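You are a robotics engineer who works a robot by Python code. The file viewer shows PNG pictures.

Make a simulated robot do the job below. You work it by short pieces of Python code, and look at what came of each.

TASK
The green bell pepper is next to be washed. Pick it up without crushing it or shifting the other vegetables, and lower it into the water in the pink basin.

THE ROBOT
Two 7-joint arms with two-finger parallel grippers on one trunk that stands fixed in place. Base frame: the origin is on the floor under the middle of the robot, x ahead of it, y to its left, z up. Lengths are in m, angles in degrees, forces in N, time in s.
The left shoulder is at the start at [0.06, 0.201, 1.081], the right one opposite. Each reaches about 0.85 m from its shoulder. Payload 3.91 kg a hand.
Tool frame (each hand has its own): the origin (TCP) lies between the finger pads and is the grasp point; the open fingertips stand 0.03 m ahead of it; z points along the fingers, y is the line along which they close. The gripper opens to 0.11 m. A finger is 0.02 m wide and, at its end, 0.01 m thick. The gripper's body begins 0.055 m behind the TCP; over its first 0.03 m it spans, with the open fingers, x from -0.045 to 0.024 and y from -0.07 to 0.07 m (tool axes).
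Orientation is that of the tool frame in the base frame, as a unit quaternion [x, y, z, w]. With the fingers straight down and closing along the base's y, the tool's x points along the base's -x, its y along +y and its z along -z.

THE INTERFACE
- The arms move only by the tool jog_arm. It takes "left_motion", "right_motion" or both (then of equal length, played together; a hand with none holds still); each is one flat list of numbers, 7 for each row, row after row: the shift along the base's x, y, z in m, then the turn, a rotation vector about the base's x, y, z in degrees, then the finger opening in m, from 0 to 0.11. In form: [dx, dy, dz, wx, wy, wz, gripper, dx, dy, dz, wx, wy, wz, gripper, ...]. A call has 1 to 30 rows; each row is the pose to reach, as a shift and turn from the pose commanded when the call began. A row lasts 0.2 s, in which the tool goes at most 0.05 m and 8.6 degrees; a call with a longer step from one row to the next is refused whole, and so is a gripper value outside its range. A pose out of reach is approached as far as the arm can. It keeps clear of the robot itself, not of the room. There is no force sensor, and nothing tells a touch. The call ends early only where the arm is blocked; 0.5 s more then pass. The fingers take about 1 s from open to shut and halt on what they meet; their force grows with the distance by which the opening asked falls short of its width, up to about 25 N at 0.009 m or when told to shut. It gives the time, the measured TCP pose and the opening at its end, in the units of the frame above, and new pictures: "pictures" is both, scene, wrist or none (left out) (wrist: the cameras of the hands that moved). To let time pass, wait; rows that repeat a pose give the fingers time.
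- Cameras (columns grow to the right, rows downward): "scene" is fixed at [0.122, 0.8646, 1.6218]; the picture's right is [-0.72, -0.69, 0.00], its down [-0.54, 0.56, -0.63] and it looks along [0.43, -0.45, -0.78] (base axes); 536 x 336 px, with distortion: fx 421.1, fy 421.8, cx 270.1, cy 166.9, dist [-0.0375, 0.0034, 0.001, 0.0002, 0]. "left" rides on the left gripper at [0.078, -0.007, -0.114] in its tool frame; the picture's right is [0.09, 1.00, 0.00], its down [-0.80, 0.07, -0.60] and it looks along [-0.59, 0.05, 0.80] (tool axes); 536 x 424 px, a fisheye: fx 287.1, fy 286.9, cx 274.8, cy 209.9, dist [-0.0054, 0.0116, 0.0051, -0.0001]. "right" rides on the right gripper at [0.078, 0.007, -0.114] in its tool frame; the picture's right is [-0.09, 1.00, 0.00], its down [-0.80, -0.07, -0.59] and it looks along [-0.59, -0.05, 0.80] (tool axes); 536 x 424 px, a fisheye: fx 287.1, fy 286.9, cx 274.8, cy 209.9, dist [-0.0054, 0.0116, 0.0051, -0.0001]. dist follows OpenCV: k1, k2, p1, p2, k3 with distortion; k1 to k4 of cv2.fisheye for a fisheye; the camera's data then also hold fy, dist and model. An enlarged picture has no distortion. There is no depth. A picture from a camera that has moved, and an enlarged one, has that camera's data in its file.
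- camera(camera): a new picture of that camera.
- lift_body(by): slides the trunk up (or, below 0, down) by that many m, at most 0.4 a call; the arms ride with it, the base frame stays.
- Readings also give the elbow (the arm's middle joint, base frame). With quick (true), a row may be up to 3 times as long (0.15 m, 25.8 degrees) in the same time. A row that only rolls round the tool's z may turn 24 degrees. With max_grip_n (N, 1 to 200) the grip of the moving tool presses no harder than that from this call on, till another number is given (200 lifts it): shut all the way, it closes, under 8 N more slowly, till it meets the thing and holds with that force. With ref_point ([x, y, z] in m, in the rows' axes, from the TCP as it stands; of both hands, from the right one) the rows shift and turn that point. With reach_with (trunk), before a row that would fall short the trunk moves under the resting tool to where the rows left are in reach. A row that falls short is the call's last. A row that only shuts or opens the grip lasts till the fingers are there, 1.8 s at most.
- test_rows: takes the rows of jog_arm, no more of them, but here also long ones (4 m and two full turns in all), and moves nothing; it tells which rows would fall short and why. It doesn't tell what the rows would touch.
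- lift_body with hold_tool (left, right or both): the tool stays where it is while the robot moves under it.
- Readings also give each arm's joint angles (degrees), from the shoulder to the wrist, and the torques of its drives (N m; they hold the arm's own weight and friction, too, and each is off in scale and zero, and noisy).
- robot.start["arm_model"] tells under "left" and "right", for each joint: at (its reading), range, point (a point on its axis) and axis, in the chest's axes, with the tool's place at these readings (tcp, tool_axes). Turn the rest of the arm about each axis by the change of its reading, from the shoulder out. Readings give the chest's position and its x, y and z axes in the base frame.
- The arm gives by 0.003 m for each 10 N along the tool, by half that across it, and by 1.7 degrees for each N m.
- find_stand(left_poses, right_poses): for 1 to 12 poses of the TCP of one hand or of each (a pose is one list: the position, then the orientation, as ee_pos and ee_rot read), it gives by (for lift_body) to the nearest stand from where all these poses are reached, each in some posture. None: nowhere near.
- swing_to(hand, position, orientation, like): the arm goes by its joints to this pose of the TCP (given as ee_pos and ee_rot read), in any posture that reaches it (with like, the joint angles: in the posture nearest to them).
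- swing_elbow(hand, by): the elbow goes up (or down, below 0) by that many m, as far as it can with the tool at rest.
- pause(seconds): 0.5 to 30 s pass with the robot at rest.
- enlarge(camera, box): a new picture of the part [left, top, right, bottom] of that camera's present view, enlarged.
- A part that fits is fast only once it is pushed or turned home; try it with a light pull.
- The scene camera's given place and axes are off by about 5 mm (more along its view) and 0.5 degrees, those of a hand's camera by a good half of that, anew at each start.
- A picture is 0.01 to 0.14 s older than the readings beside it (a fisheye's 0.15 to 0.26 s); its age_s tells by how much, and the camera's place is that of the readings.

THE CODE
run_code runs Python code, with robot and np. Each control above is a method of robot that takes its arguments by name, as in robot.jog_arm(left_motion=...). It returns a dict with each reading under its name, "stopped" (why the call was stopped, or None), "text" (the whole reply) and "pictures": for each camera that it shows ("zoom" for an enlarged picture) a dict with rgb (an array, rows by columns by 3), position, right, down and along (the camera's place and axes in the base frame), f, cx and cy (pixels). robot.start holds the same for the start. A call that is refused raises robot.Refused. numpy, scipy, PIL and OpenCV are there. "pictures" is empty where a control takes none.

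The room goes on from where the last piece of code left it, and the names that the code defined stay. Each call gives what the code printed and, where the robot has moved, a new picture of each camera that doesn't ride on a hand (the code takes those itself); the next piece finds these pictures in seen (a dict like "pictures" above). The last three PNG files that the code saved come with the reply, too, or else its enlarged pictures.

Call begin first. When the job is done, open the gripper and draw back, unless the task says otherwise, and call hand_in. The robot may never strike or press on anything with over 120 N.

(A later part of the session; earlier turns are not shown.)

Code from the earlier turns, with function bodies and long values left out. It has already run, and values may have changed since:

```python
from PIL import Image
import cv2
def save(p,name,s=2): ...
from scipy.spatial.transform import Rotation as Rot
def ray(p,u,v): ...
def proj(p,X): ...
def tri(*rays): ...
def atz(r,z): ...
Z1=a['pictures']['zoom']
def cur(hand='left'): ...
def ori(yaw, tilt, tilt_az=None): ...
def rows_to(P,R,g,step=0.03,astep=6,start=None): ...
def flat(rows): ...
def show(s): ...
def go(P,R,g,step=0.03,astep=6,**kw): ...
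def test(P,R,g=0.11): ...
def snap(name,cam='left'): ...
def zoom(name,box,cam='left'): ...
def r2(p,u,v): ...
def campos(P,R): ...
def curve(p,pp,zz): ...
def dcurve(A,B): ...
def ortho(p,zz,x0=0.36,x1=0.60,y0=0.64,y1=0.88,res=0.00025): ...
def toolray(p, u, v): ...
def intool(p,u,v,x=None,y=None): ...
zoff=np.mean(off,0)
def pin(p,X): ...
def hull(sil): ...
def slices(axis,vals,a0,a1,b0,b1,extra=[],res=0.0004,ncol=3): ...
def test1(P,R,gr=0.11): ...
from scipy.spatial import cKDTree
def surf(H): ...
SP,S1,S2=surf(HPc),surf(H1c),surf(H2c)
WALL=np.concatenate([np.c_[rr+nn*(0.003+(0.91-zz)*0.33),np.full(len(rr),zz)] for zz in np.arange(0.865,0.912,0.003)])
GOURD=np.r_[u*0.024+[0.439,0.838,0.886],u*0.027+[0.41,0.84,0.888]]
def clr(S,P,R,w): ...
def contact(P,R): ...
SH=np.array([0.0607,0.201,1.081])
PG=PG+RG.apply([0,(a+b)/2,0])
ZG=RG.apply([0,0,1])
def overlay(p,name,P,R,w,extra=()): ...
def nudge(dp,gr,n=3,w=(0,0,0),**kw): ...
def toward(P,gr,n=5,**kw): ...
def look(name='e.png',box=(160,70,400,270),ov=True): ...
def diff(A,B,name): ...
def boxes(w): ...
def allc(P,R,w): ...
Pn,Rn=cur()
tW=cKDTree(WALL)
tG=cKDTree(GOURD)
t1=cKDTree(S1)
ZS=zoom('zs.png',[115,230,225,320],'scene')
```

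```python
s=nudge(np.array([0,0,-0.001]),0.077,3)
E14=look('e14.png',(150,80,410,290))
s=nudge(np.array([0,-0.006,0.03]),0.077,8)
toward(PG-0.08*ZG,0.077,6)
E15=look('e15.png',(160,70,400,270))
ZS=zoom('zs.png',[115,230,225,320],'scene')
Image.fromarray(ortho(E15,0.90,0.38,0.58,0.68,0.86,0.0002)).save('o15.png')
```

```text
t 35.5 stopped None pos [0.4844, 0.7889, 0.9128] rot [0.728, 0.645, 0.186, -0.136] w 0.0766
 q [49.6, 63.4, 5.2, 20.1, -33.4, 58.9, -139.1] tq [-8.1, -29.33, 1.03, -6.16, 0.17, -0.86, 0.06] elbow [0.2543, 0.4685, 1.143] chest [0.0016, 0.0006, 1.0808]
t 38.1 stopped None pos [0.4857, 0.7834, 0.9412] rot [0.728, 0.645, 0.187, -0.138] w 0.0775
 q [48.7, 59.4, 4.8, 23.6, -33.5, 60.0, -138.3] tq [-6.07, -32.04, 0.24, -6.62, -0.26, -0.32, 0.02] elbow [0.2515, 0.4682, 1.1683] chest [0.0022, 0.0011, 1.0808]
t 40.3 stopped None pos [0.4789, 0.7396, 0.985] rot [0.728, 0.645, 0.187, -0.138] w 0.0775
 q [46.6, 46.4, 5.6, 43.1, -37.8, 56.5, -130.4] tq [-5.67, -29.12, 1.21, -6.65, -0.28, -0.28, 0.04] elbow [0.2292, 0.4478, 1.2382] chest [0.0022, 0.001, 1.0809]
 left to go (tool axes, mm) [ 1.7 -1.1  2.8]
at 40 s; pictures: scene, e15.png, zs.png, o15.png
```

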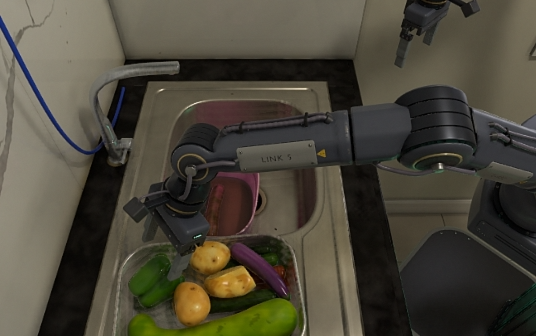

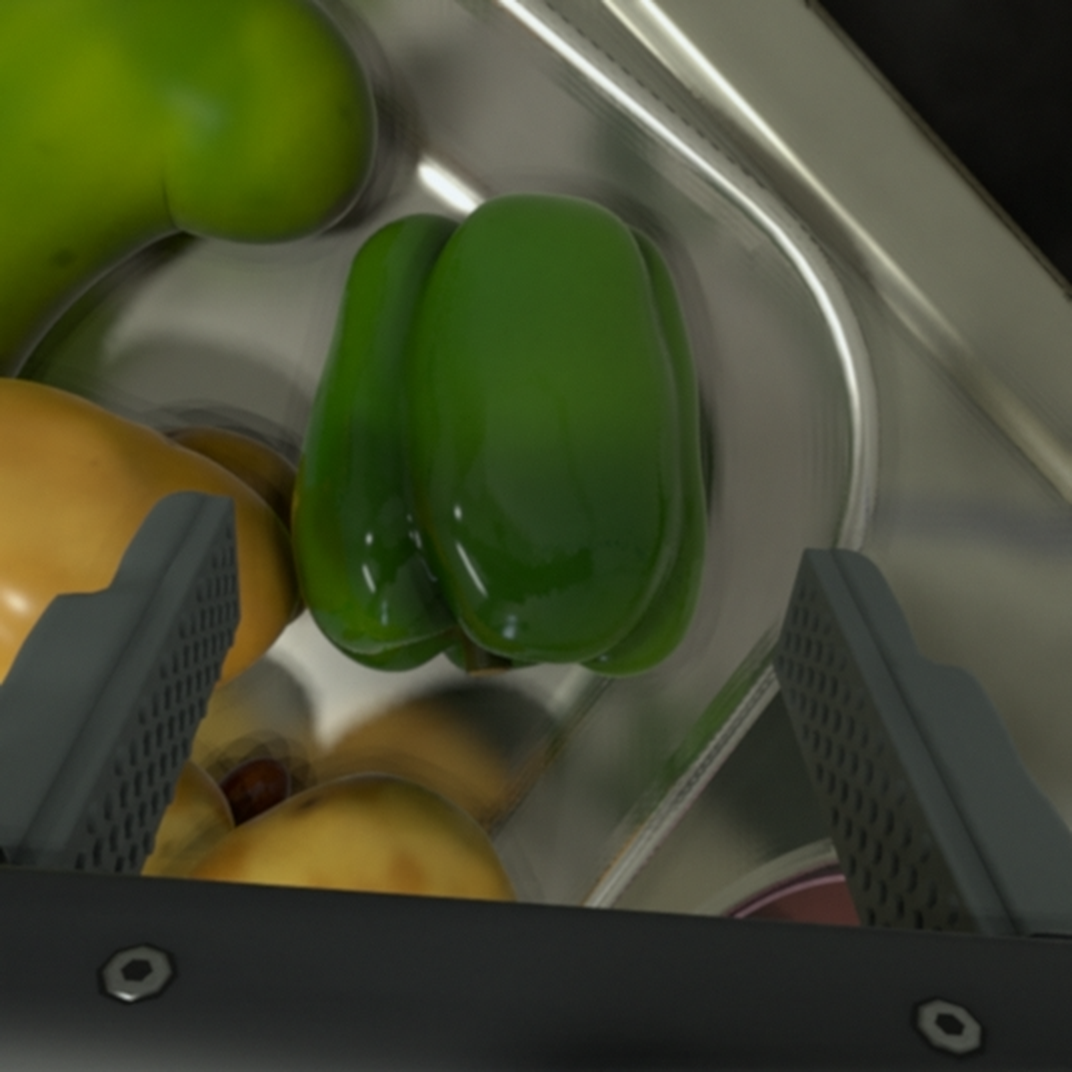

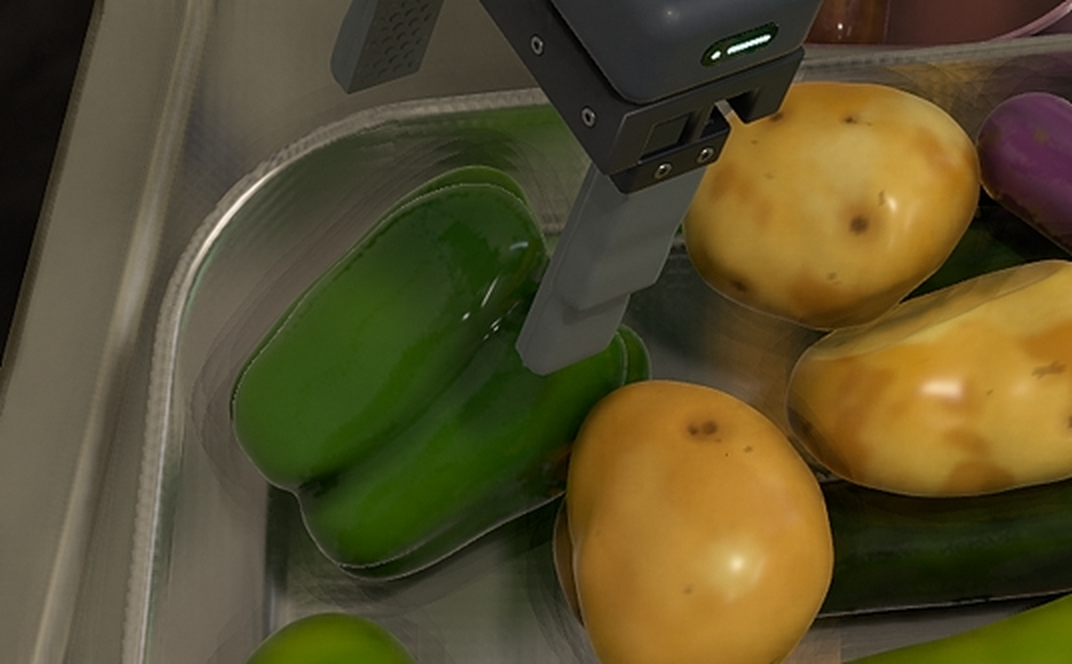

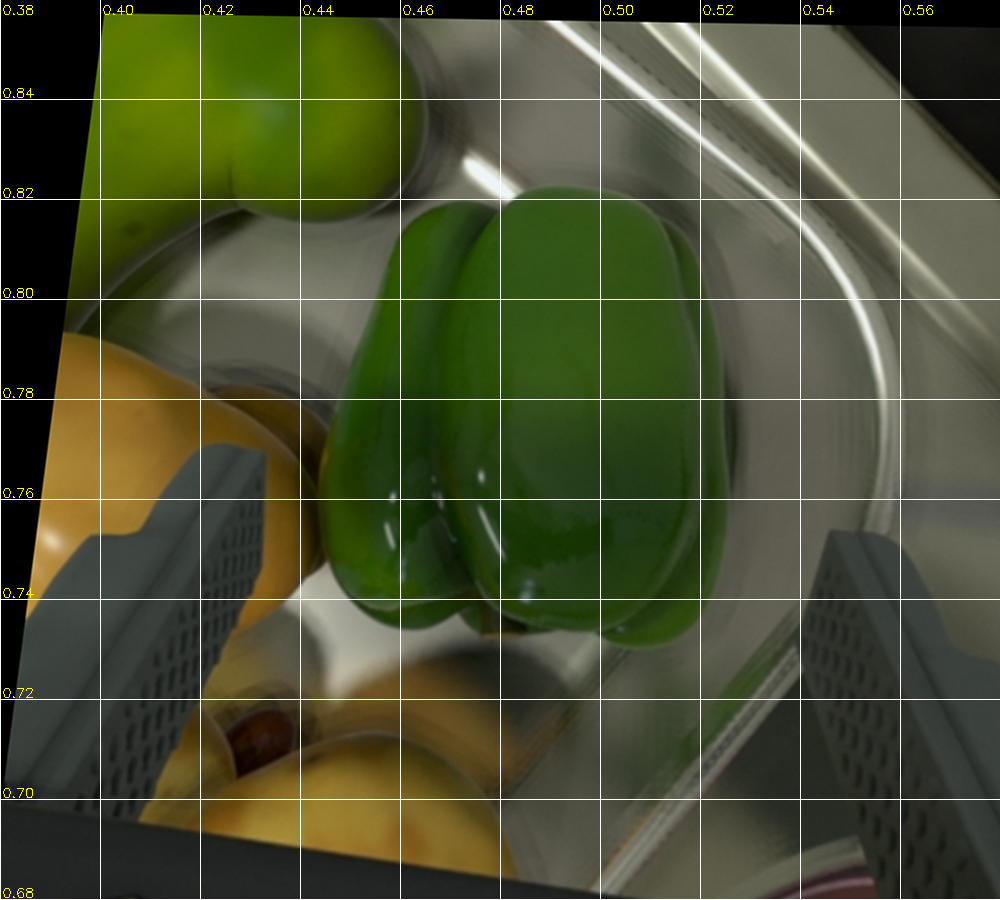

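```python
ZS15=ZS
tsh=np.array([0.0016,0.0007,0])
S1=S1+tsh;S2=S2+tsh;WALL=WALL+tsh;GOURD=GOURD+tsh
wall0=clr(WALL,np.array([0.4844,0.7889,0.9128]),Rot.from_quat([0.728,0.645,0.186,-0.136]),0.0766); print('model clearance at the touch',wall0)
pep2={'E15':(E15,[(420,213),(458,220),(490,200),(530,193),(580,198),(615,212),(650,240),(675,285),(693,360),(700,450),(708,530),(700,600),(680,650),(650,672),(610,674),(580,664),(500,672),(465,668),(440,655),(395,671),(355,662),(320,630),(300,585),(292,530),(300,470),(322,380),(343,300),(355,255),(385,225)]),
 'Z1':(ZS15,[(232,410),(240,375),(290,310),(350,250),(400,200),(440,175),(480,166),(515,180),(530,205),(548,245),(600,280),(635,332),(650,360),(648,385),(610,450),(560,497),(500,525),(440,558),(385,579),(345,572),(315,545),(300,510),(295,492),(265,478),(240,448)])}
H=hull(pep2); H=H[(H[:,2]>0.866)&(H[:,2]<0.935)]
m=(np.abs((H[:,0]-0.485)/0.0425)**2.6+np.abs((H[:,2]-0.897)/0.039)**2.6)<1; HP=H[m]; SP=surf(HP)
print(HP.mean(0))
def contact(P,R):
    T=(SP-P)@R.as_matrix()-[0,0.002,0]; m=(abs(T[:,0])<0.01)&(T[:,2]<0.026)
    T=T[m];Sx=SP[m]; a=T[:,1].min();b=T[:,1].max()
    return a,b,Sx[T[:,1]<a+0.0007].mean(0),Sx[T[:,1]>b-0.0007].mean(0)
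res=[]
for yaw in (72,76,80,84):
  for tilt,az in ((23,60),(25,70),(27,78),(30,80),(30,90)):
    R=ori(yaw,tilt,az)
    for y in (0.768,0.771,0.774,0.777,0.78):
      for zt in (0.905,0.909):
        P=np.array([0.484,y,zt]); a,b,ca,cb=contact(P,R); P=P+R.apply([0,(a+b)/2,0]); w=b-a+0.004
        dW=np.linalg.norm(P-0.205*R.apply([0,0,1])-SH)
        if dW>0.642: continue
        c=allc(P,R,w); c[2]=round(c[2]-wall0*1000,1)
        res.append((yaw,tilt,az,P.round(4),round(w,4),round(dW,3),c,ca.round(3),cb.round(3),round((ca[1]+cb[1])/2,4)))
res.sort(key=lambda r_:-min(r_[6]))
for r_ in res[:25]: print(*r_)
Image.fromarray(slices(1,[0.75,0.765,0.775,0.785,0.795,0.805],0.40,0.54,0.85,0.96)).save('h.png')
```

```text
model clearance at the touch 0.0010608628100217694
[0.48600888 0.77452762 0.89706894]
80 25 70 [0.4845 0.7799 0.909 ] 0.0846 0.635 [0.5, 12.1, np.float64(0.7), 7.0] [0.449 0.788 0.883] [0.527 0.771 0.893] 0.7794
80 27 78 [0.4856 0.7767 0.909 ] 0.0849 0.632 [0.6, 7.3, np.float64(0.5), 9.9] [0.449 0.785 0.889] [0.527 0.768 0.893] 0.7761
76 25 70 [0.4853 0.7767 0.9091] 0.0864 0.633 [1.5, 11.0, np.float64(0.4), 7.9] [0.449 0.788 0.884] [0.527 0.763 0.896] 0.7755
80 30 80 [0.4858 0.7767 0.909 ] 0.0845 0.626 [0.6, 4.2, np.float64(0.1), 9.2] [0.449 0.783 0.891] [0.527 0.769 0.892] 0.7762
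76 25 70 [0.4859 0.7795 0.9091] 0.0853 0.635 [0.3, 13.7, np.float64(0.0), 5.4] [0.45  0.791 0.883] [0.527 0.766 0.893] 0.7789
72 23 60 [0.4856 0.7795 0.9091] 0.0871 0.638 [-0.2, 17.3, np.float64(0.2), 3.0] [0.452 0.796 0.882] [0.526 0.761 0.899] 0.7785
76 27 78 [0.4865 0.7764 0.909 ] 0.0857 0.632 [4.0, 9.1, np.float64(-0.3), 7.9] [0.449 0.787 0.888] [0.527 0.765 0.893] 0.7756
80 25 70 [0.484 0.777 0.909] 0.0856 0.632 [-0.3, 9.4, np.float64(1.6), 9.5] [0.449 0.786 0.883] [0.527 0.768 0.893] 0.7769
80 27 78 [0.4856 0.7797 0.909 ] 0.0838 0.634 [2.9, 10.0, np.float64(-0.3), 7.3] [0.449 0.787 0.889] [0.527 0.773 0.891] 0.7796
84 30 80 [0.4849 0.7799 0.909 ] 0.0831 0.627 [-0.3, 4.3, np.float64(-0.1), 8.5] [0.449 0.783 0.891] [0.527 0.778 0.889] 0.781
76 23 60 [0.4836 0.7741 0.909 ] 0.0881 0.633 [-0.4, 10.9, np.float64(0.1), 10.5] [0.449 0.787 0.882] [0.526 0.759 0.898] 0.773
80 30 80 [0.4862 0.7796 0.909 ] 0.0832 0.628 [3.0, 6.7, np.float64(-0.4), 6.7] [0.45  0.786 0.892] [0.527 0.773 0.891] 0.7794
84 27 78 [0.4847 0.7799 0.909 ] 0.0834 0.634 [-0.4, 7.6, np.float64(-0.2), 9.2] [0.449 0.785 0.888] [0.527 0.777 0.889] 0.7811
76 30 80 [0.4871 0.7763 0.9089] 0.085 0.626 [4.0, 6.1, np.float64(-0.6), 7.8] [0.45  0.786 0.895] [0.527 0.765 0.893] 0.7751
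72 23 60 [0.4853 0.7765 0.9091] 0.0885 0.636 [-0.2, 14.7, np.float64(-0.7), 5.4] [0.451 0.793 0.882] [0.527 0.758 0.897] 0.7759
72 25 70 [0.4868 0.7791 0.909 ] 0.0862 0.636 [1.6, 15.0, np.float64(-0.8), 2.8] [0.452 0.796 0.886] [0.527 0.762 0.895] 0.7791
76 25 70 [0.4849 0.7738 0.909 ] 0.0874 0.63 [0.6, 8.4, np.float64(-0.8), 10.1] [0.449 0.786 0.884] [0.527 0.76  0.894] 0.7733
84 30 90 [0.486  0.7768 0.9089] 0.0845 0.636 [-0.7, 2.7, np.float64(-0.9), 12.9] [0.448 0.772 0.909] [0.527 0.775 0.889] 0.7734
76 27 78 [0.4871 0.7792 0.9089] 0.0845 0.635 [3.3, 11.7, np.float64(-1.0), 5.7] [0.451 0.792 0.887] [0.527 0.768 0.892] 0.7796
76 27 78 [0.4862 0.7735 0.909 ] 0.0864 0.63 [1.4, 6.6, np.float64(-1.1), 10.4] [0.449 0.786 0.888] [0.527 0.761 0.893] 0.7735
76 30 80 [0.4865 0.7734 0.9089] 0.0861 0.624 [1.5, 3.6, np.float64(-1.1), 10.0] [0.449 0.784 0.892] [0.527 0.761 0.894] 0.7727
76 30 80 [0.4874 0.7792 0.9089] 0.0842 0.629 [2.7, 8.6, np.float64(-1.1), 5.9] [0.45  0.789 0.892] [0.527 0.767 0.893] 0.7783
80 27 78 [0.4855 0.7767 0.905 ] 0.0859 0.632 [-1.1, 5.5, np.float64(-0.8), 9.2] [0.448 0.783 0.886] [0.527 0.766 0.893] 0.7746
80 27 78 [0.4859 0.7797 0.905 ] 0.0844 0.634 [0.3, 8.2, np.float64(-1.1), 6.8] [0.449 0.786 0.887] [0.527 0.77  0.891] 0.7782
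80 30 90 [0.4868 0.7766 0.9088] 0.0852 0.637 [2.1, 5.4, np.float64(-1.1), 10.8] [0.448 0.772 0.914] [0.527 0.769 0.891] 0.7705
at 40 s; pictures: h.png
```

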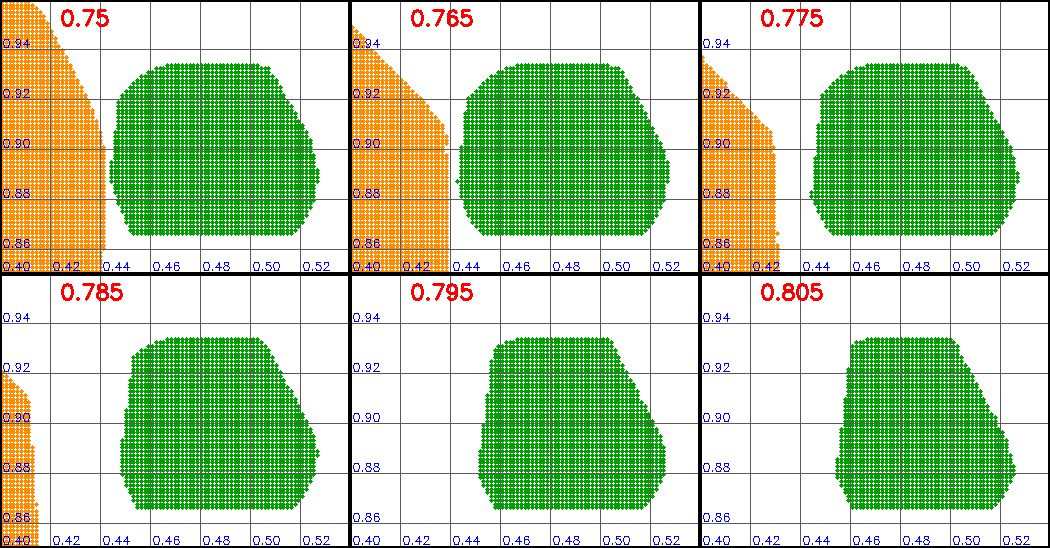

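```python
RG=ori(78,26,76); PG=np.array([0.4852,0.777,0.9095]); WG=0.0825
ZG=RG.apply([0,0,1]);XG=RG.apply([1,0,0]);YG=RG.apply([0,1,0])
print(allc(PG,RG,WG),allc(PG,RG,0.080),contact(PG,RG))
w=(RG*cur()[1].inv()).as_rotvec(degrees=True)
toward(PG-0.06*ZG,WG,5,w=w)
print('rot err',(RG*cur()[1].inv()).as_rotvec(degrees=True).round(2))
toward(PG-0.033*ZG+0.001*XG,WG,8)
def overlay(p,name,P,R,w,extra=()):
    im=np.array(Image.fromarray(p['rgb']).resize((p['rgb'].shape[1]*2,p['rgb'].shape[0]*2),Image.LANCZOS))
    for s_ in (1,-1):
        for zz,col in ((0.026,(255,0,0)),(0.005,(0,255,255))):
            q=np.array([[-.01,s_*w/2,zz],[.01,s_*w/2,zz],[.01,s_*(w/2+.01),zz],[-.01,s_*(w/2+.01),zz]])+[0,0.002,0]
            cv2.polylines(im,[(proj(p,P+R.apply(q))*2+.5).round().astype(np.int32)],True,col,1)
    Image.fromarray(im).save(name)
E16=look('e16.png',(150,80,410,290)); overlay(E16,'e16.png',PG,RG,WG)
ZS=zoom('zs.png',[115,230,225,320],'scene'); diff(ZS,ZS15,'d.png')
```

```text
[2.6, 9.7, 3.3, 9.3] [3.0, 9.7, 4.0, 9.5] (np.float64(-0.040108159707590366), np.float64(0.04105941437769782), array([0.449     , 0.78671429, 0.88492857]), array([0.527     , 0.767     , 0.89285714]))
t 42.2 stopped None pos [0.4795, 0.7524, 0.9625] rot [0.758, 0.613, 0.179, -0.135] w 0.0825
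 q [48.9, 49.9, 7.4, 39.5, -37.0, 55.9, -137.9] tq [-6.0, -30.55, 1.24, -6.48, -0.26, -0.29, 0.04] elbow [0.2301, 0.4607, 1.2175] chest [0.0022, 0.0011, 1.0809]
 left to go (tool axes, mm) [-0.5 -0.4 -1.3]
rot err [ 0.09 -0.05  0.07]
t 44.7 stopped None pos [0.4818, 0.766, 0.9404] rot [0.758, 0.613, 0.179, -0.135] w 0.0825
 q [49.7, 54.0, 7.6, 35.0, -36.7, 55.6, -139.3] tq [-5.76, -31.42, 0.94, -6.52, -0.24, -0.3, 0.04] elbow [0.2367, 0.4629, 1.1978] chest [0.0022, 0.0011, 1.0809]
 left to go (tool axes, mm) [-2.2  0.5 -0.2]
at 45 s; pictures: scene, e16.png, zs.png, d.png
```

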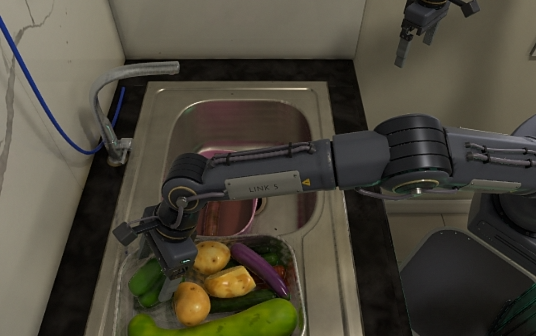

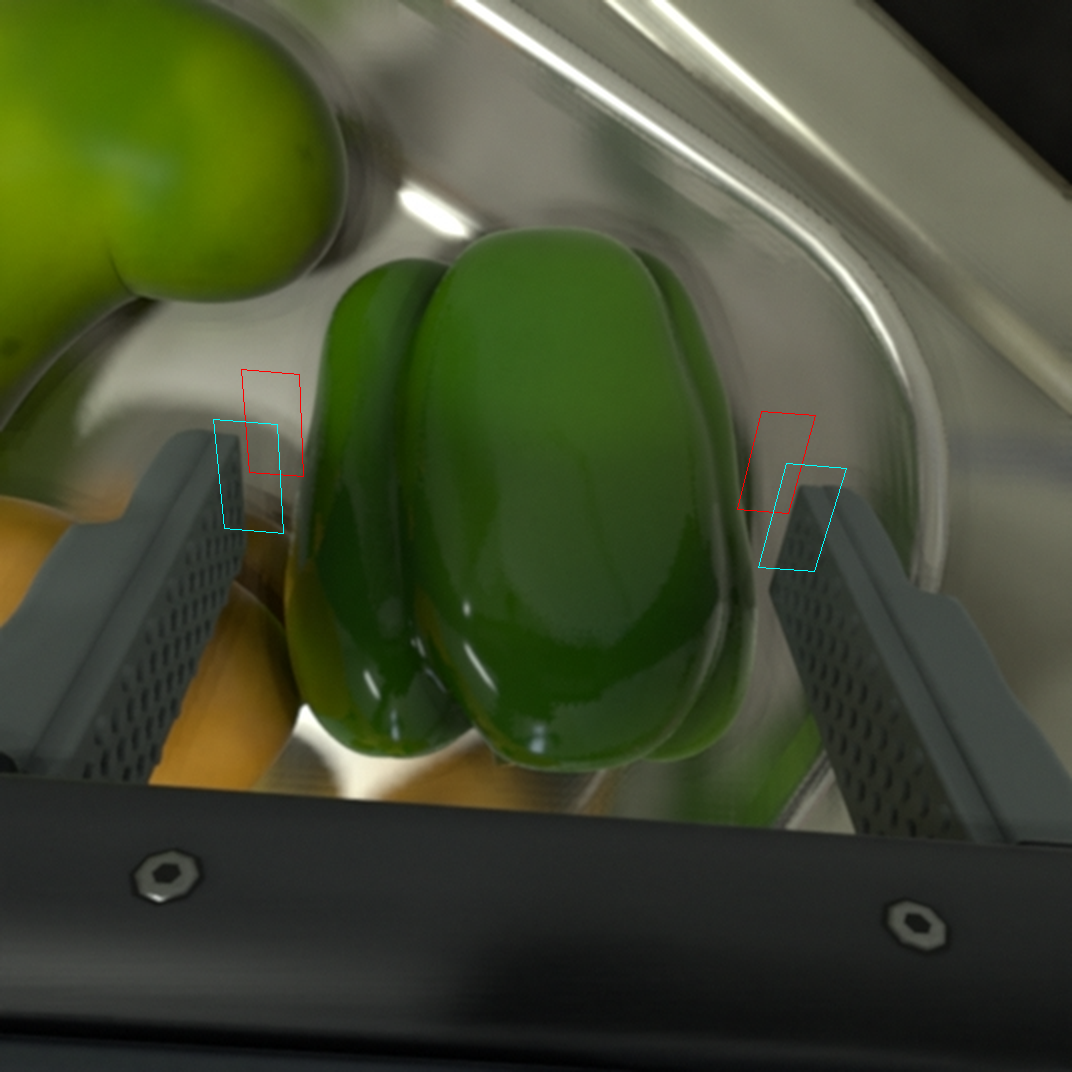

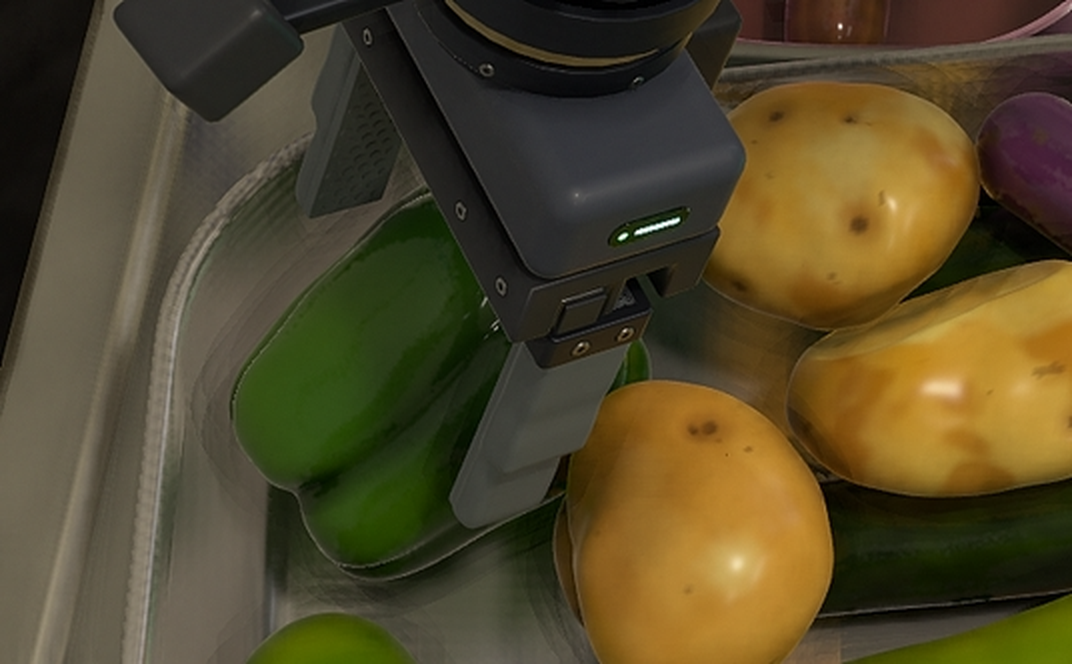

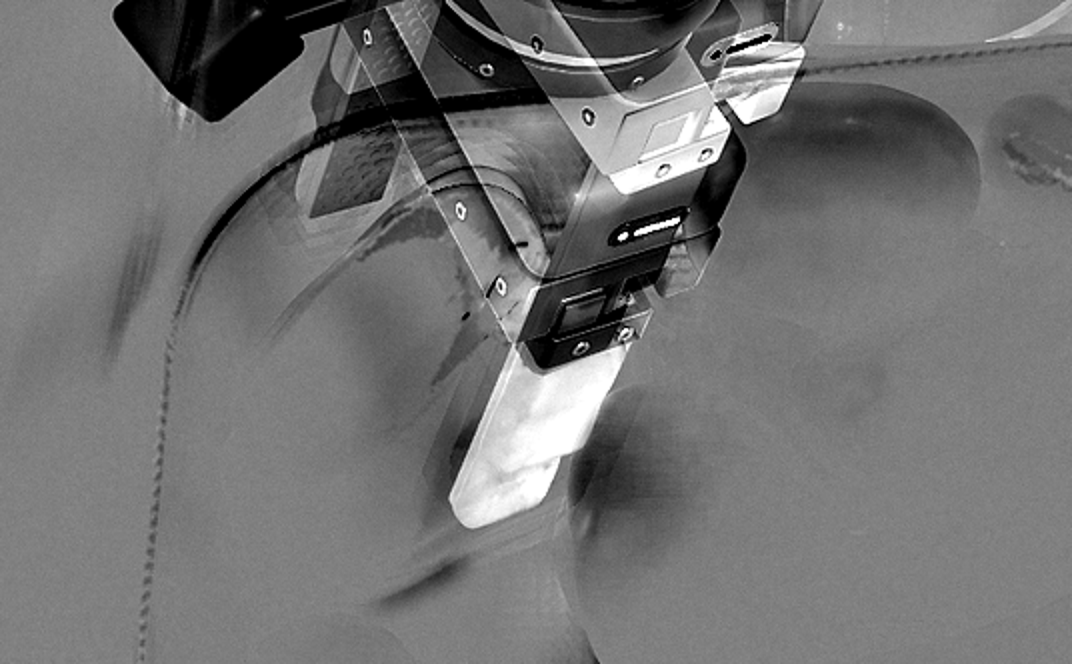

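```python
toward(PG-0.014*ZG+0.001*XG+0.0005*YG,WG,8)
E17=look('e17.png',(150,80,410,290))
ZS=zoom('zs.png',[115,230,225,320],'scene'); diff(ZS,ZS15,'d.png')
```

```text
t 47.0 stopped None pos [0.4844, 0.7713, 0.9204] rot [0.758, 0.613, 0.179, -0.135] w 0.0825
 q [50.0, 57.1, 7.6, 31.9, -36.6, 55.2, -140.0] tq [-5.87, -31.73, 0.73, -6.54, -0.25, -0.29, 0.03] elbow [0.2429, 0.4696, 1.1782] chest [0.0022, 0.0011, 1.0809]
 left to go (tool axes, mm) [ 1.4 -0.1 -1.7]
at 47 s; pictures: scene, e17.png, zs.png, d.png
```

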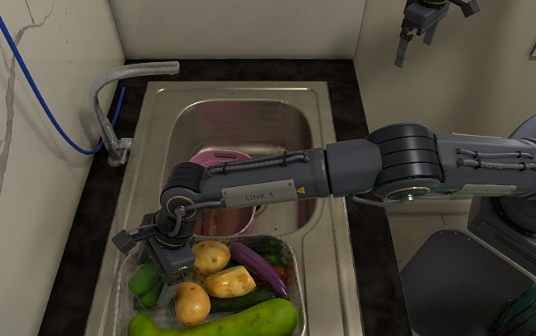

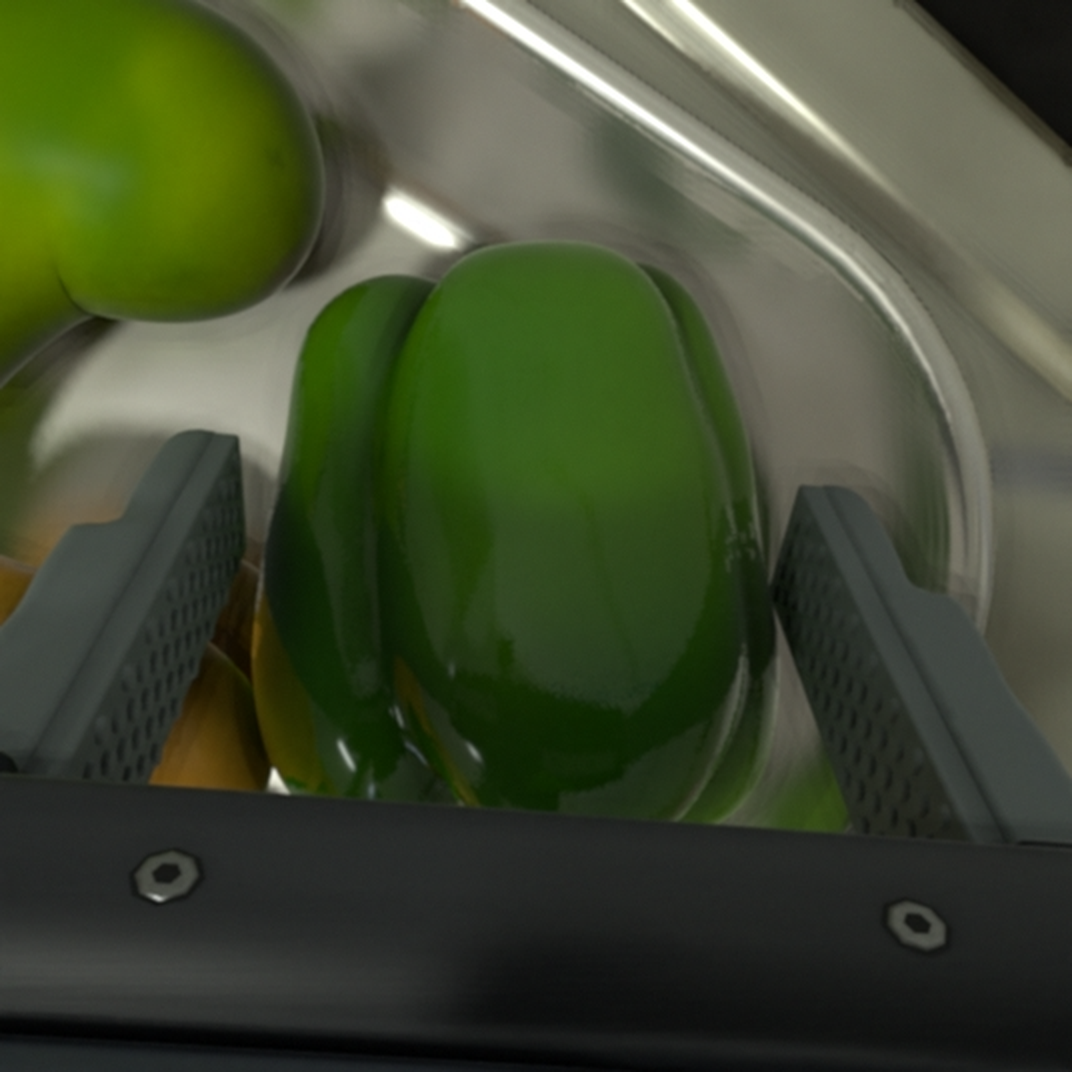

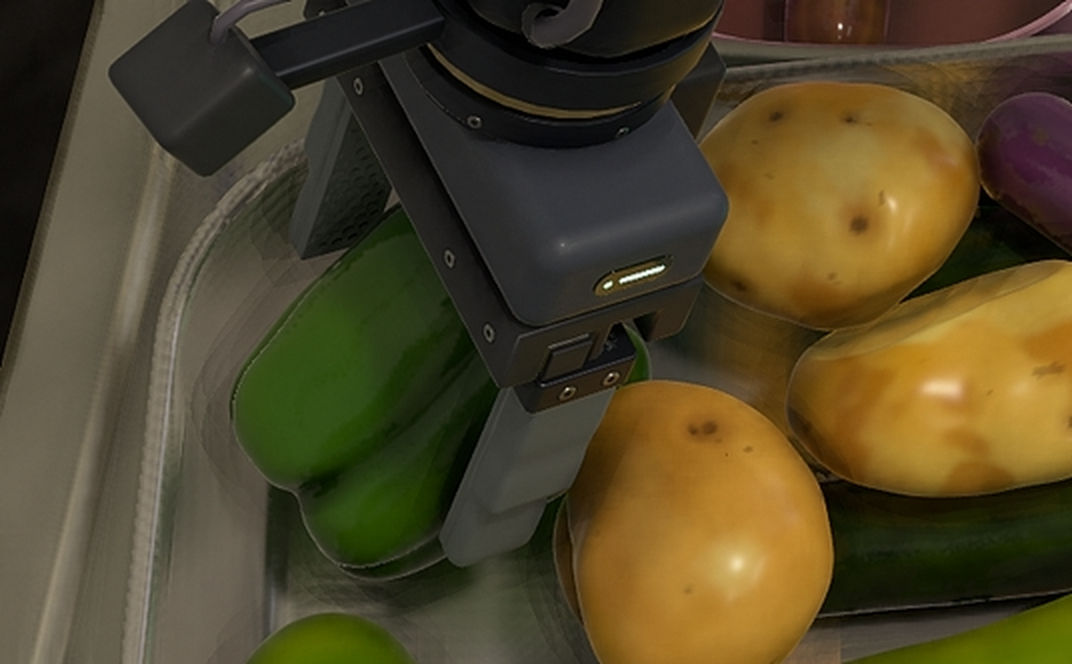

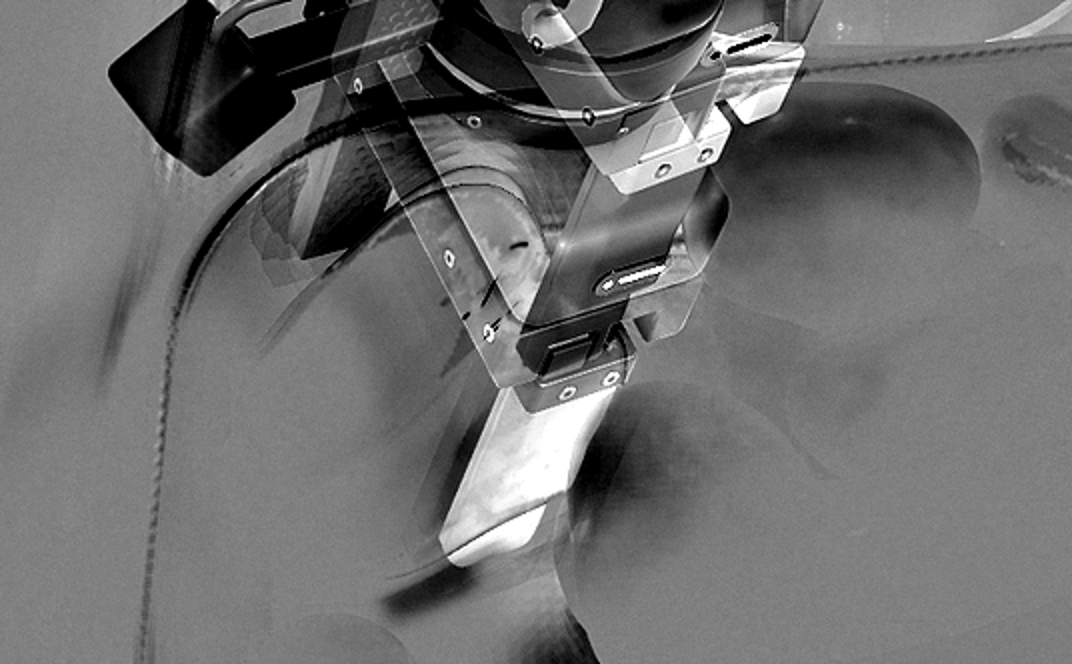

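```python
toward(PG+0.0013*YG+0.0005*ZG,WG,8)
E18=look('e18.png',(150,80,410,290))
ZS=zoom('zs.png',[115,230,225,320],'scene'); diff(ZS,ZS15,'d.png')
print(allc(*cur(),WG))
```

```text
t 49.4 stopped None pos [0.4865, 0.7765, 0.9111] rot [0.758, 0.613, 0.179, -0.135] w 0.0825
 q [50.3, 59.8, 7.9, 28.1, -36.2, 55.8, -141.3] tq [-6.18, -32.23, 0.54, -6.45, -0.23, -0.31, 0.06] elbow [0.2459, 0.4699, 1.1646] chest [0.0022, 0.0011, 1.0809]
 left to go (tool axes, mm) [-0.5 -0.1  2. ]
[3.6, 10.3, 2.5, 10.0]
at 49 s; pictures: scene, e18.png, zs.png, d.png
```

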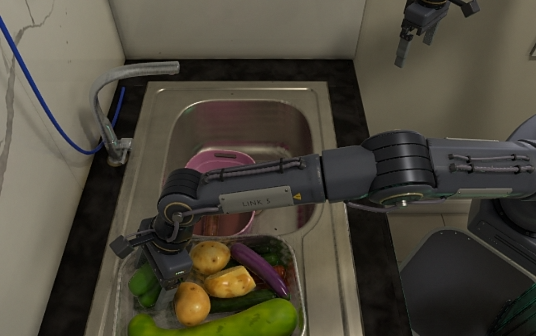

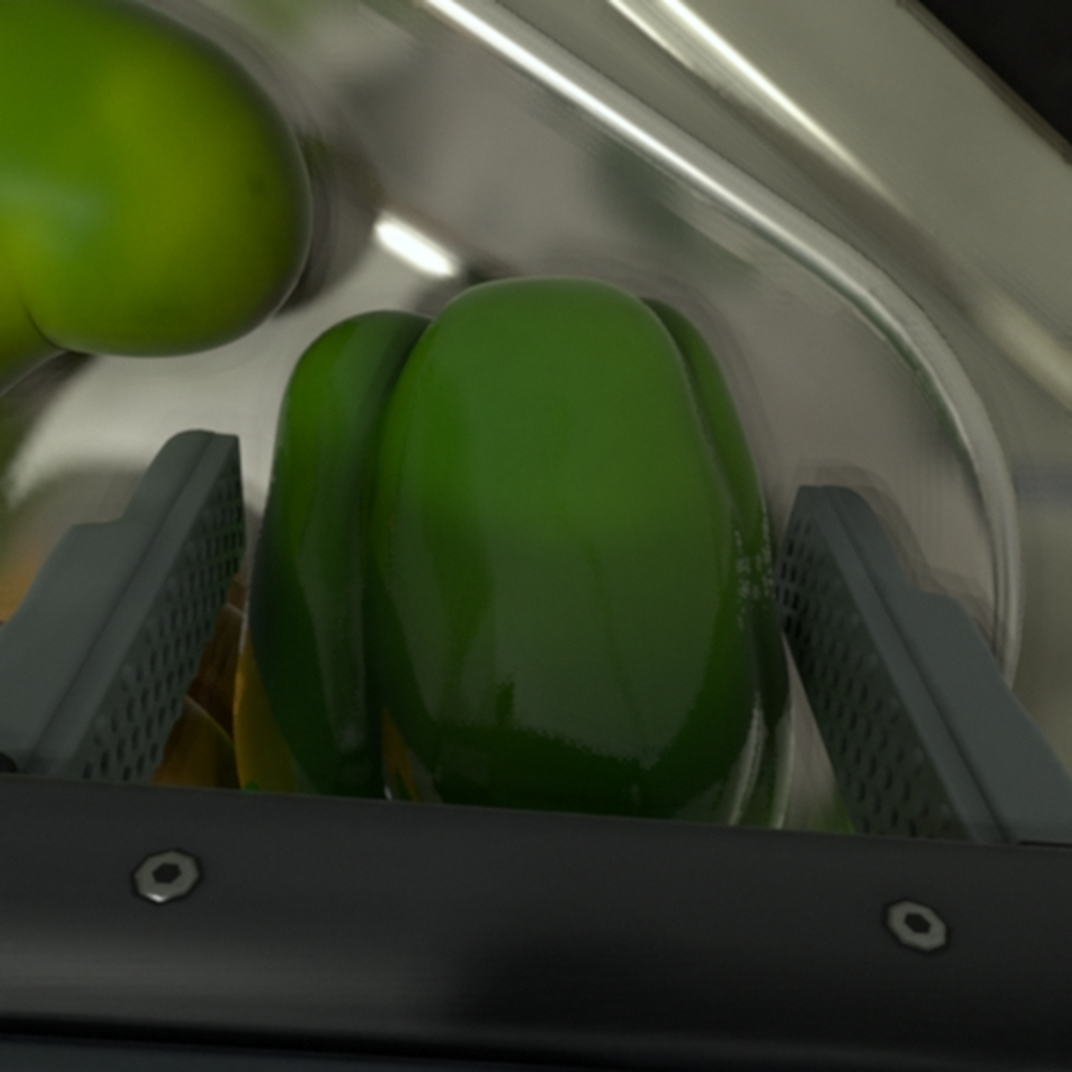

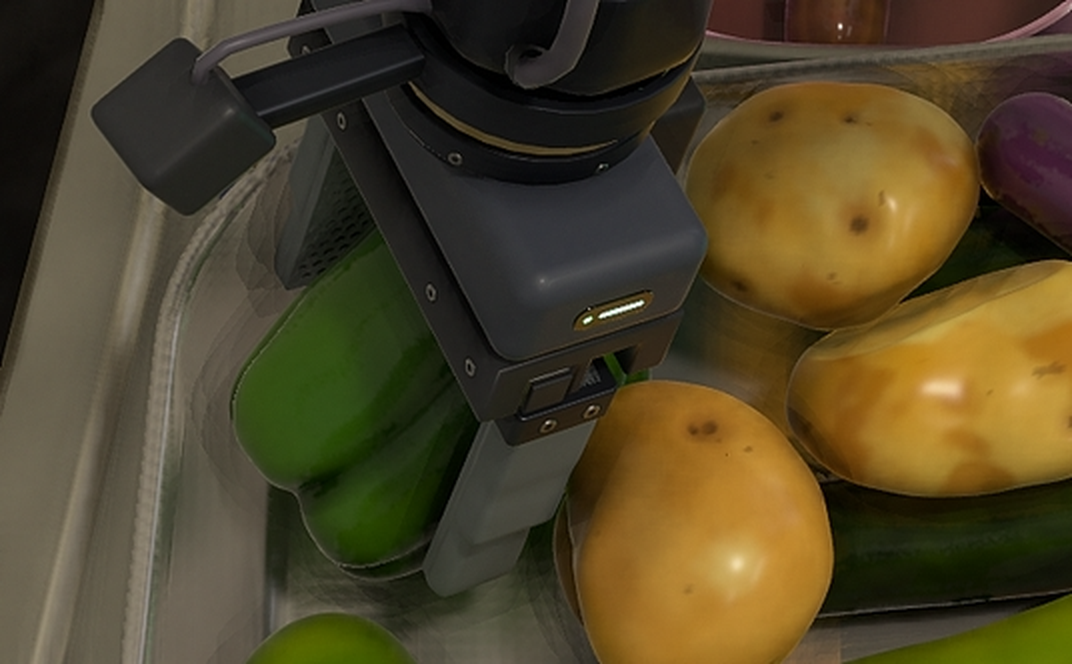

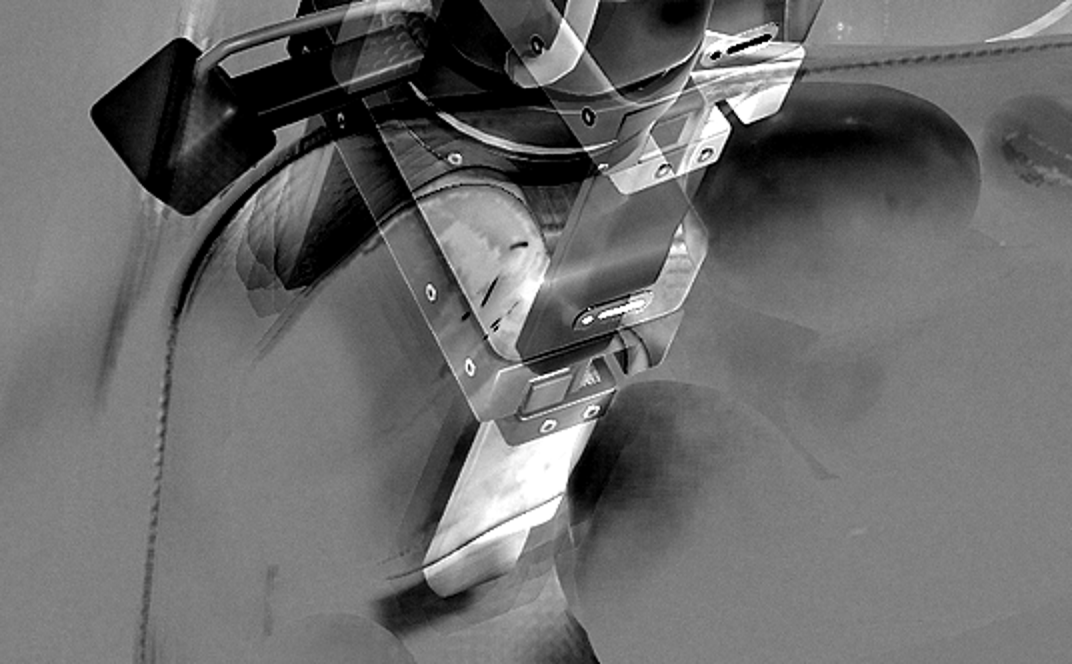

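```python
nudge(np.array([0,-0.0003,-0.0025]),WG,3)
s=nudge(np.zeros(3),0.0,1,max_grip_n=7.5)
s=nudge(np.zeros(3),0.0,3,max_grip_n=9)
E19=look('e19.png',(150,80,410,290))
s=nudge(np.array([0.0015,0.0,0.015]),0.0,8)
E20=look('e20.png',(150,80,410,290))
ZS=zoom('zs.png',[115,230,225,320],'scene')
```

```text
t 50.8 stopped None pos [0.4847, 0.7769, 0.9086] rot [0.758, 0.613, 0.179, -0.135] w 0.0825
 q [50.3, 60.0, 7.8, 28.3, -36.3, 55.5, -141.1] tq [-5.95, -31.72, 0.58, -6.61, -0.22, -0.28, 0.02] elbow [0.2468, 0.4702, 1.1616] chest [0.0022, 0.0011, 1.0809]
t 52.7 stopped None pos [0.4856, 0.7763, 0.9077] rot [0.758, 0.613, 0.178, -0.134] w 0.0757
 q [50.3, 60.2, 7.9, 27.8, -36.2, 55.9, -141.3] tq [-5.38, -30.54, 0.5, -5.94, -0.18, -0.13, 0.02] elbow [0.246, 0.472, 1.1591] chest [0.0022, 0.0011, 1.0809]
t 54.0 stopped None pos [0.4856, 0.7758, 0.9077] rot [0.758, 0.612, 0.178, -0.137] w 0.0749
 q [50.2, 60.1, 7.6, 28.1, -36.4, 55.8, -141.0] tq [-5.74, -29.19, 0.31, -5.99, -0.19, 0.04, -0.01] elbow [0.2496, 0.472, 1.1614] chest [0.0023, 0.001, 1.0809]
t 56.5 stopped None pos [0.4878, 0.7755, 0.923] rot [0.759, 0.612, 0.178, -0.135] w 0.0749
 q [49.8, 59.2, 7.8, 27.2, -36.1, 57.5, -141.7] tq [-6.27, -33.14, 0.6, -7.04, -0.32, -0.4, 0.01] elbow [0.2468, 0.4683, 1.1671] chest [0.0023, 0.0013, 1.0809]
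at 57 s; pictures: scene, e19.png, e20.png, zs.png
```

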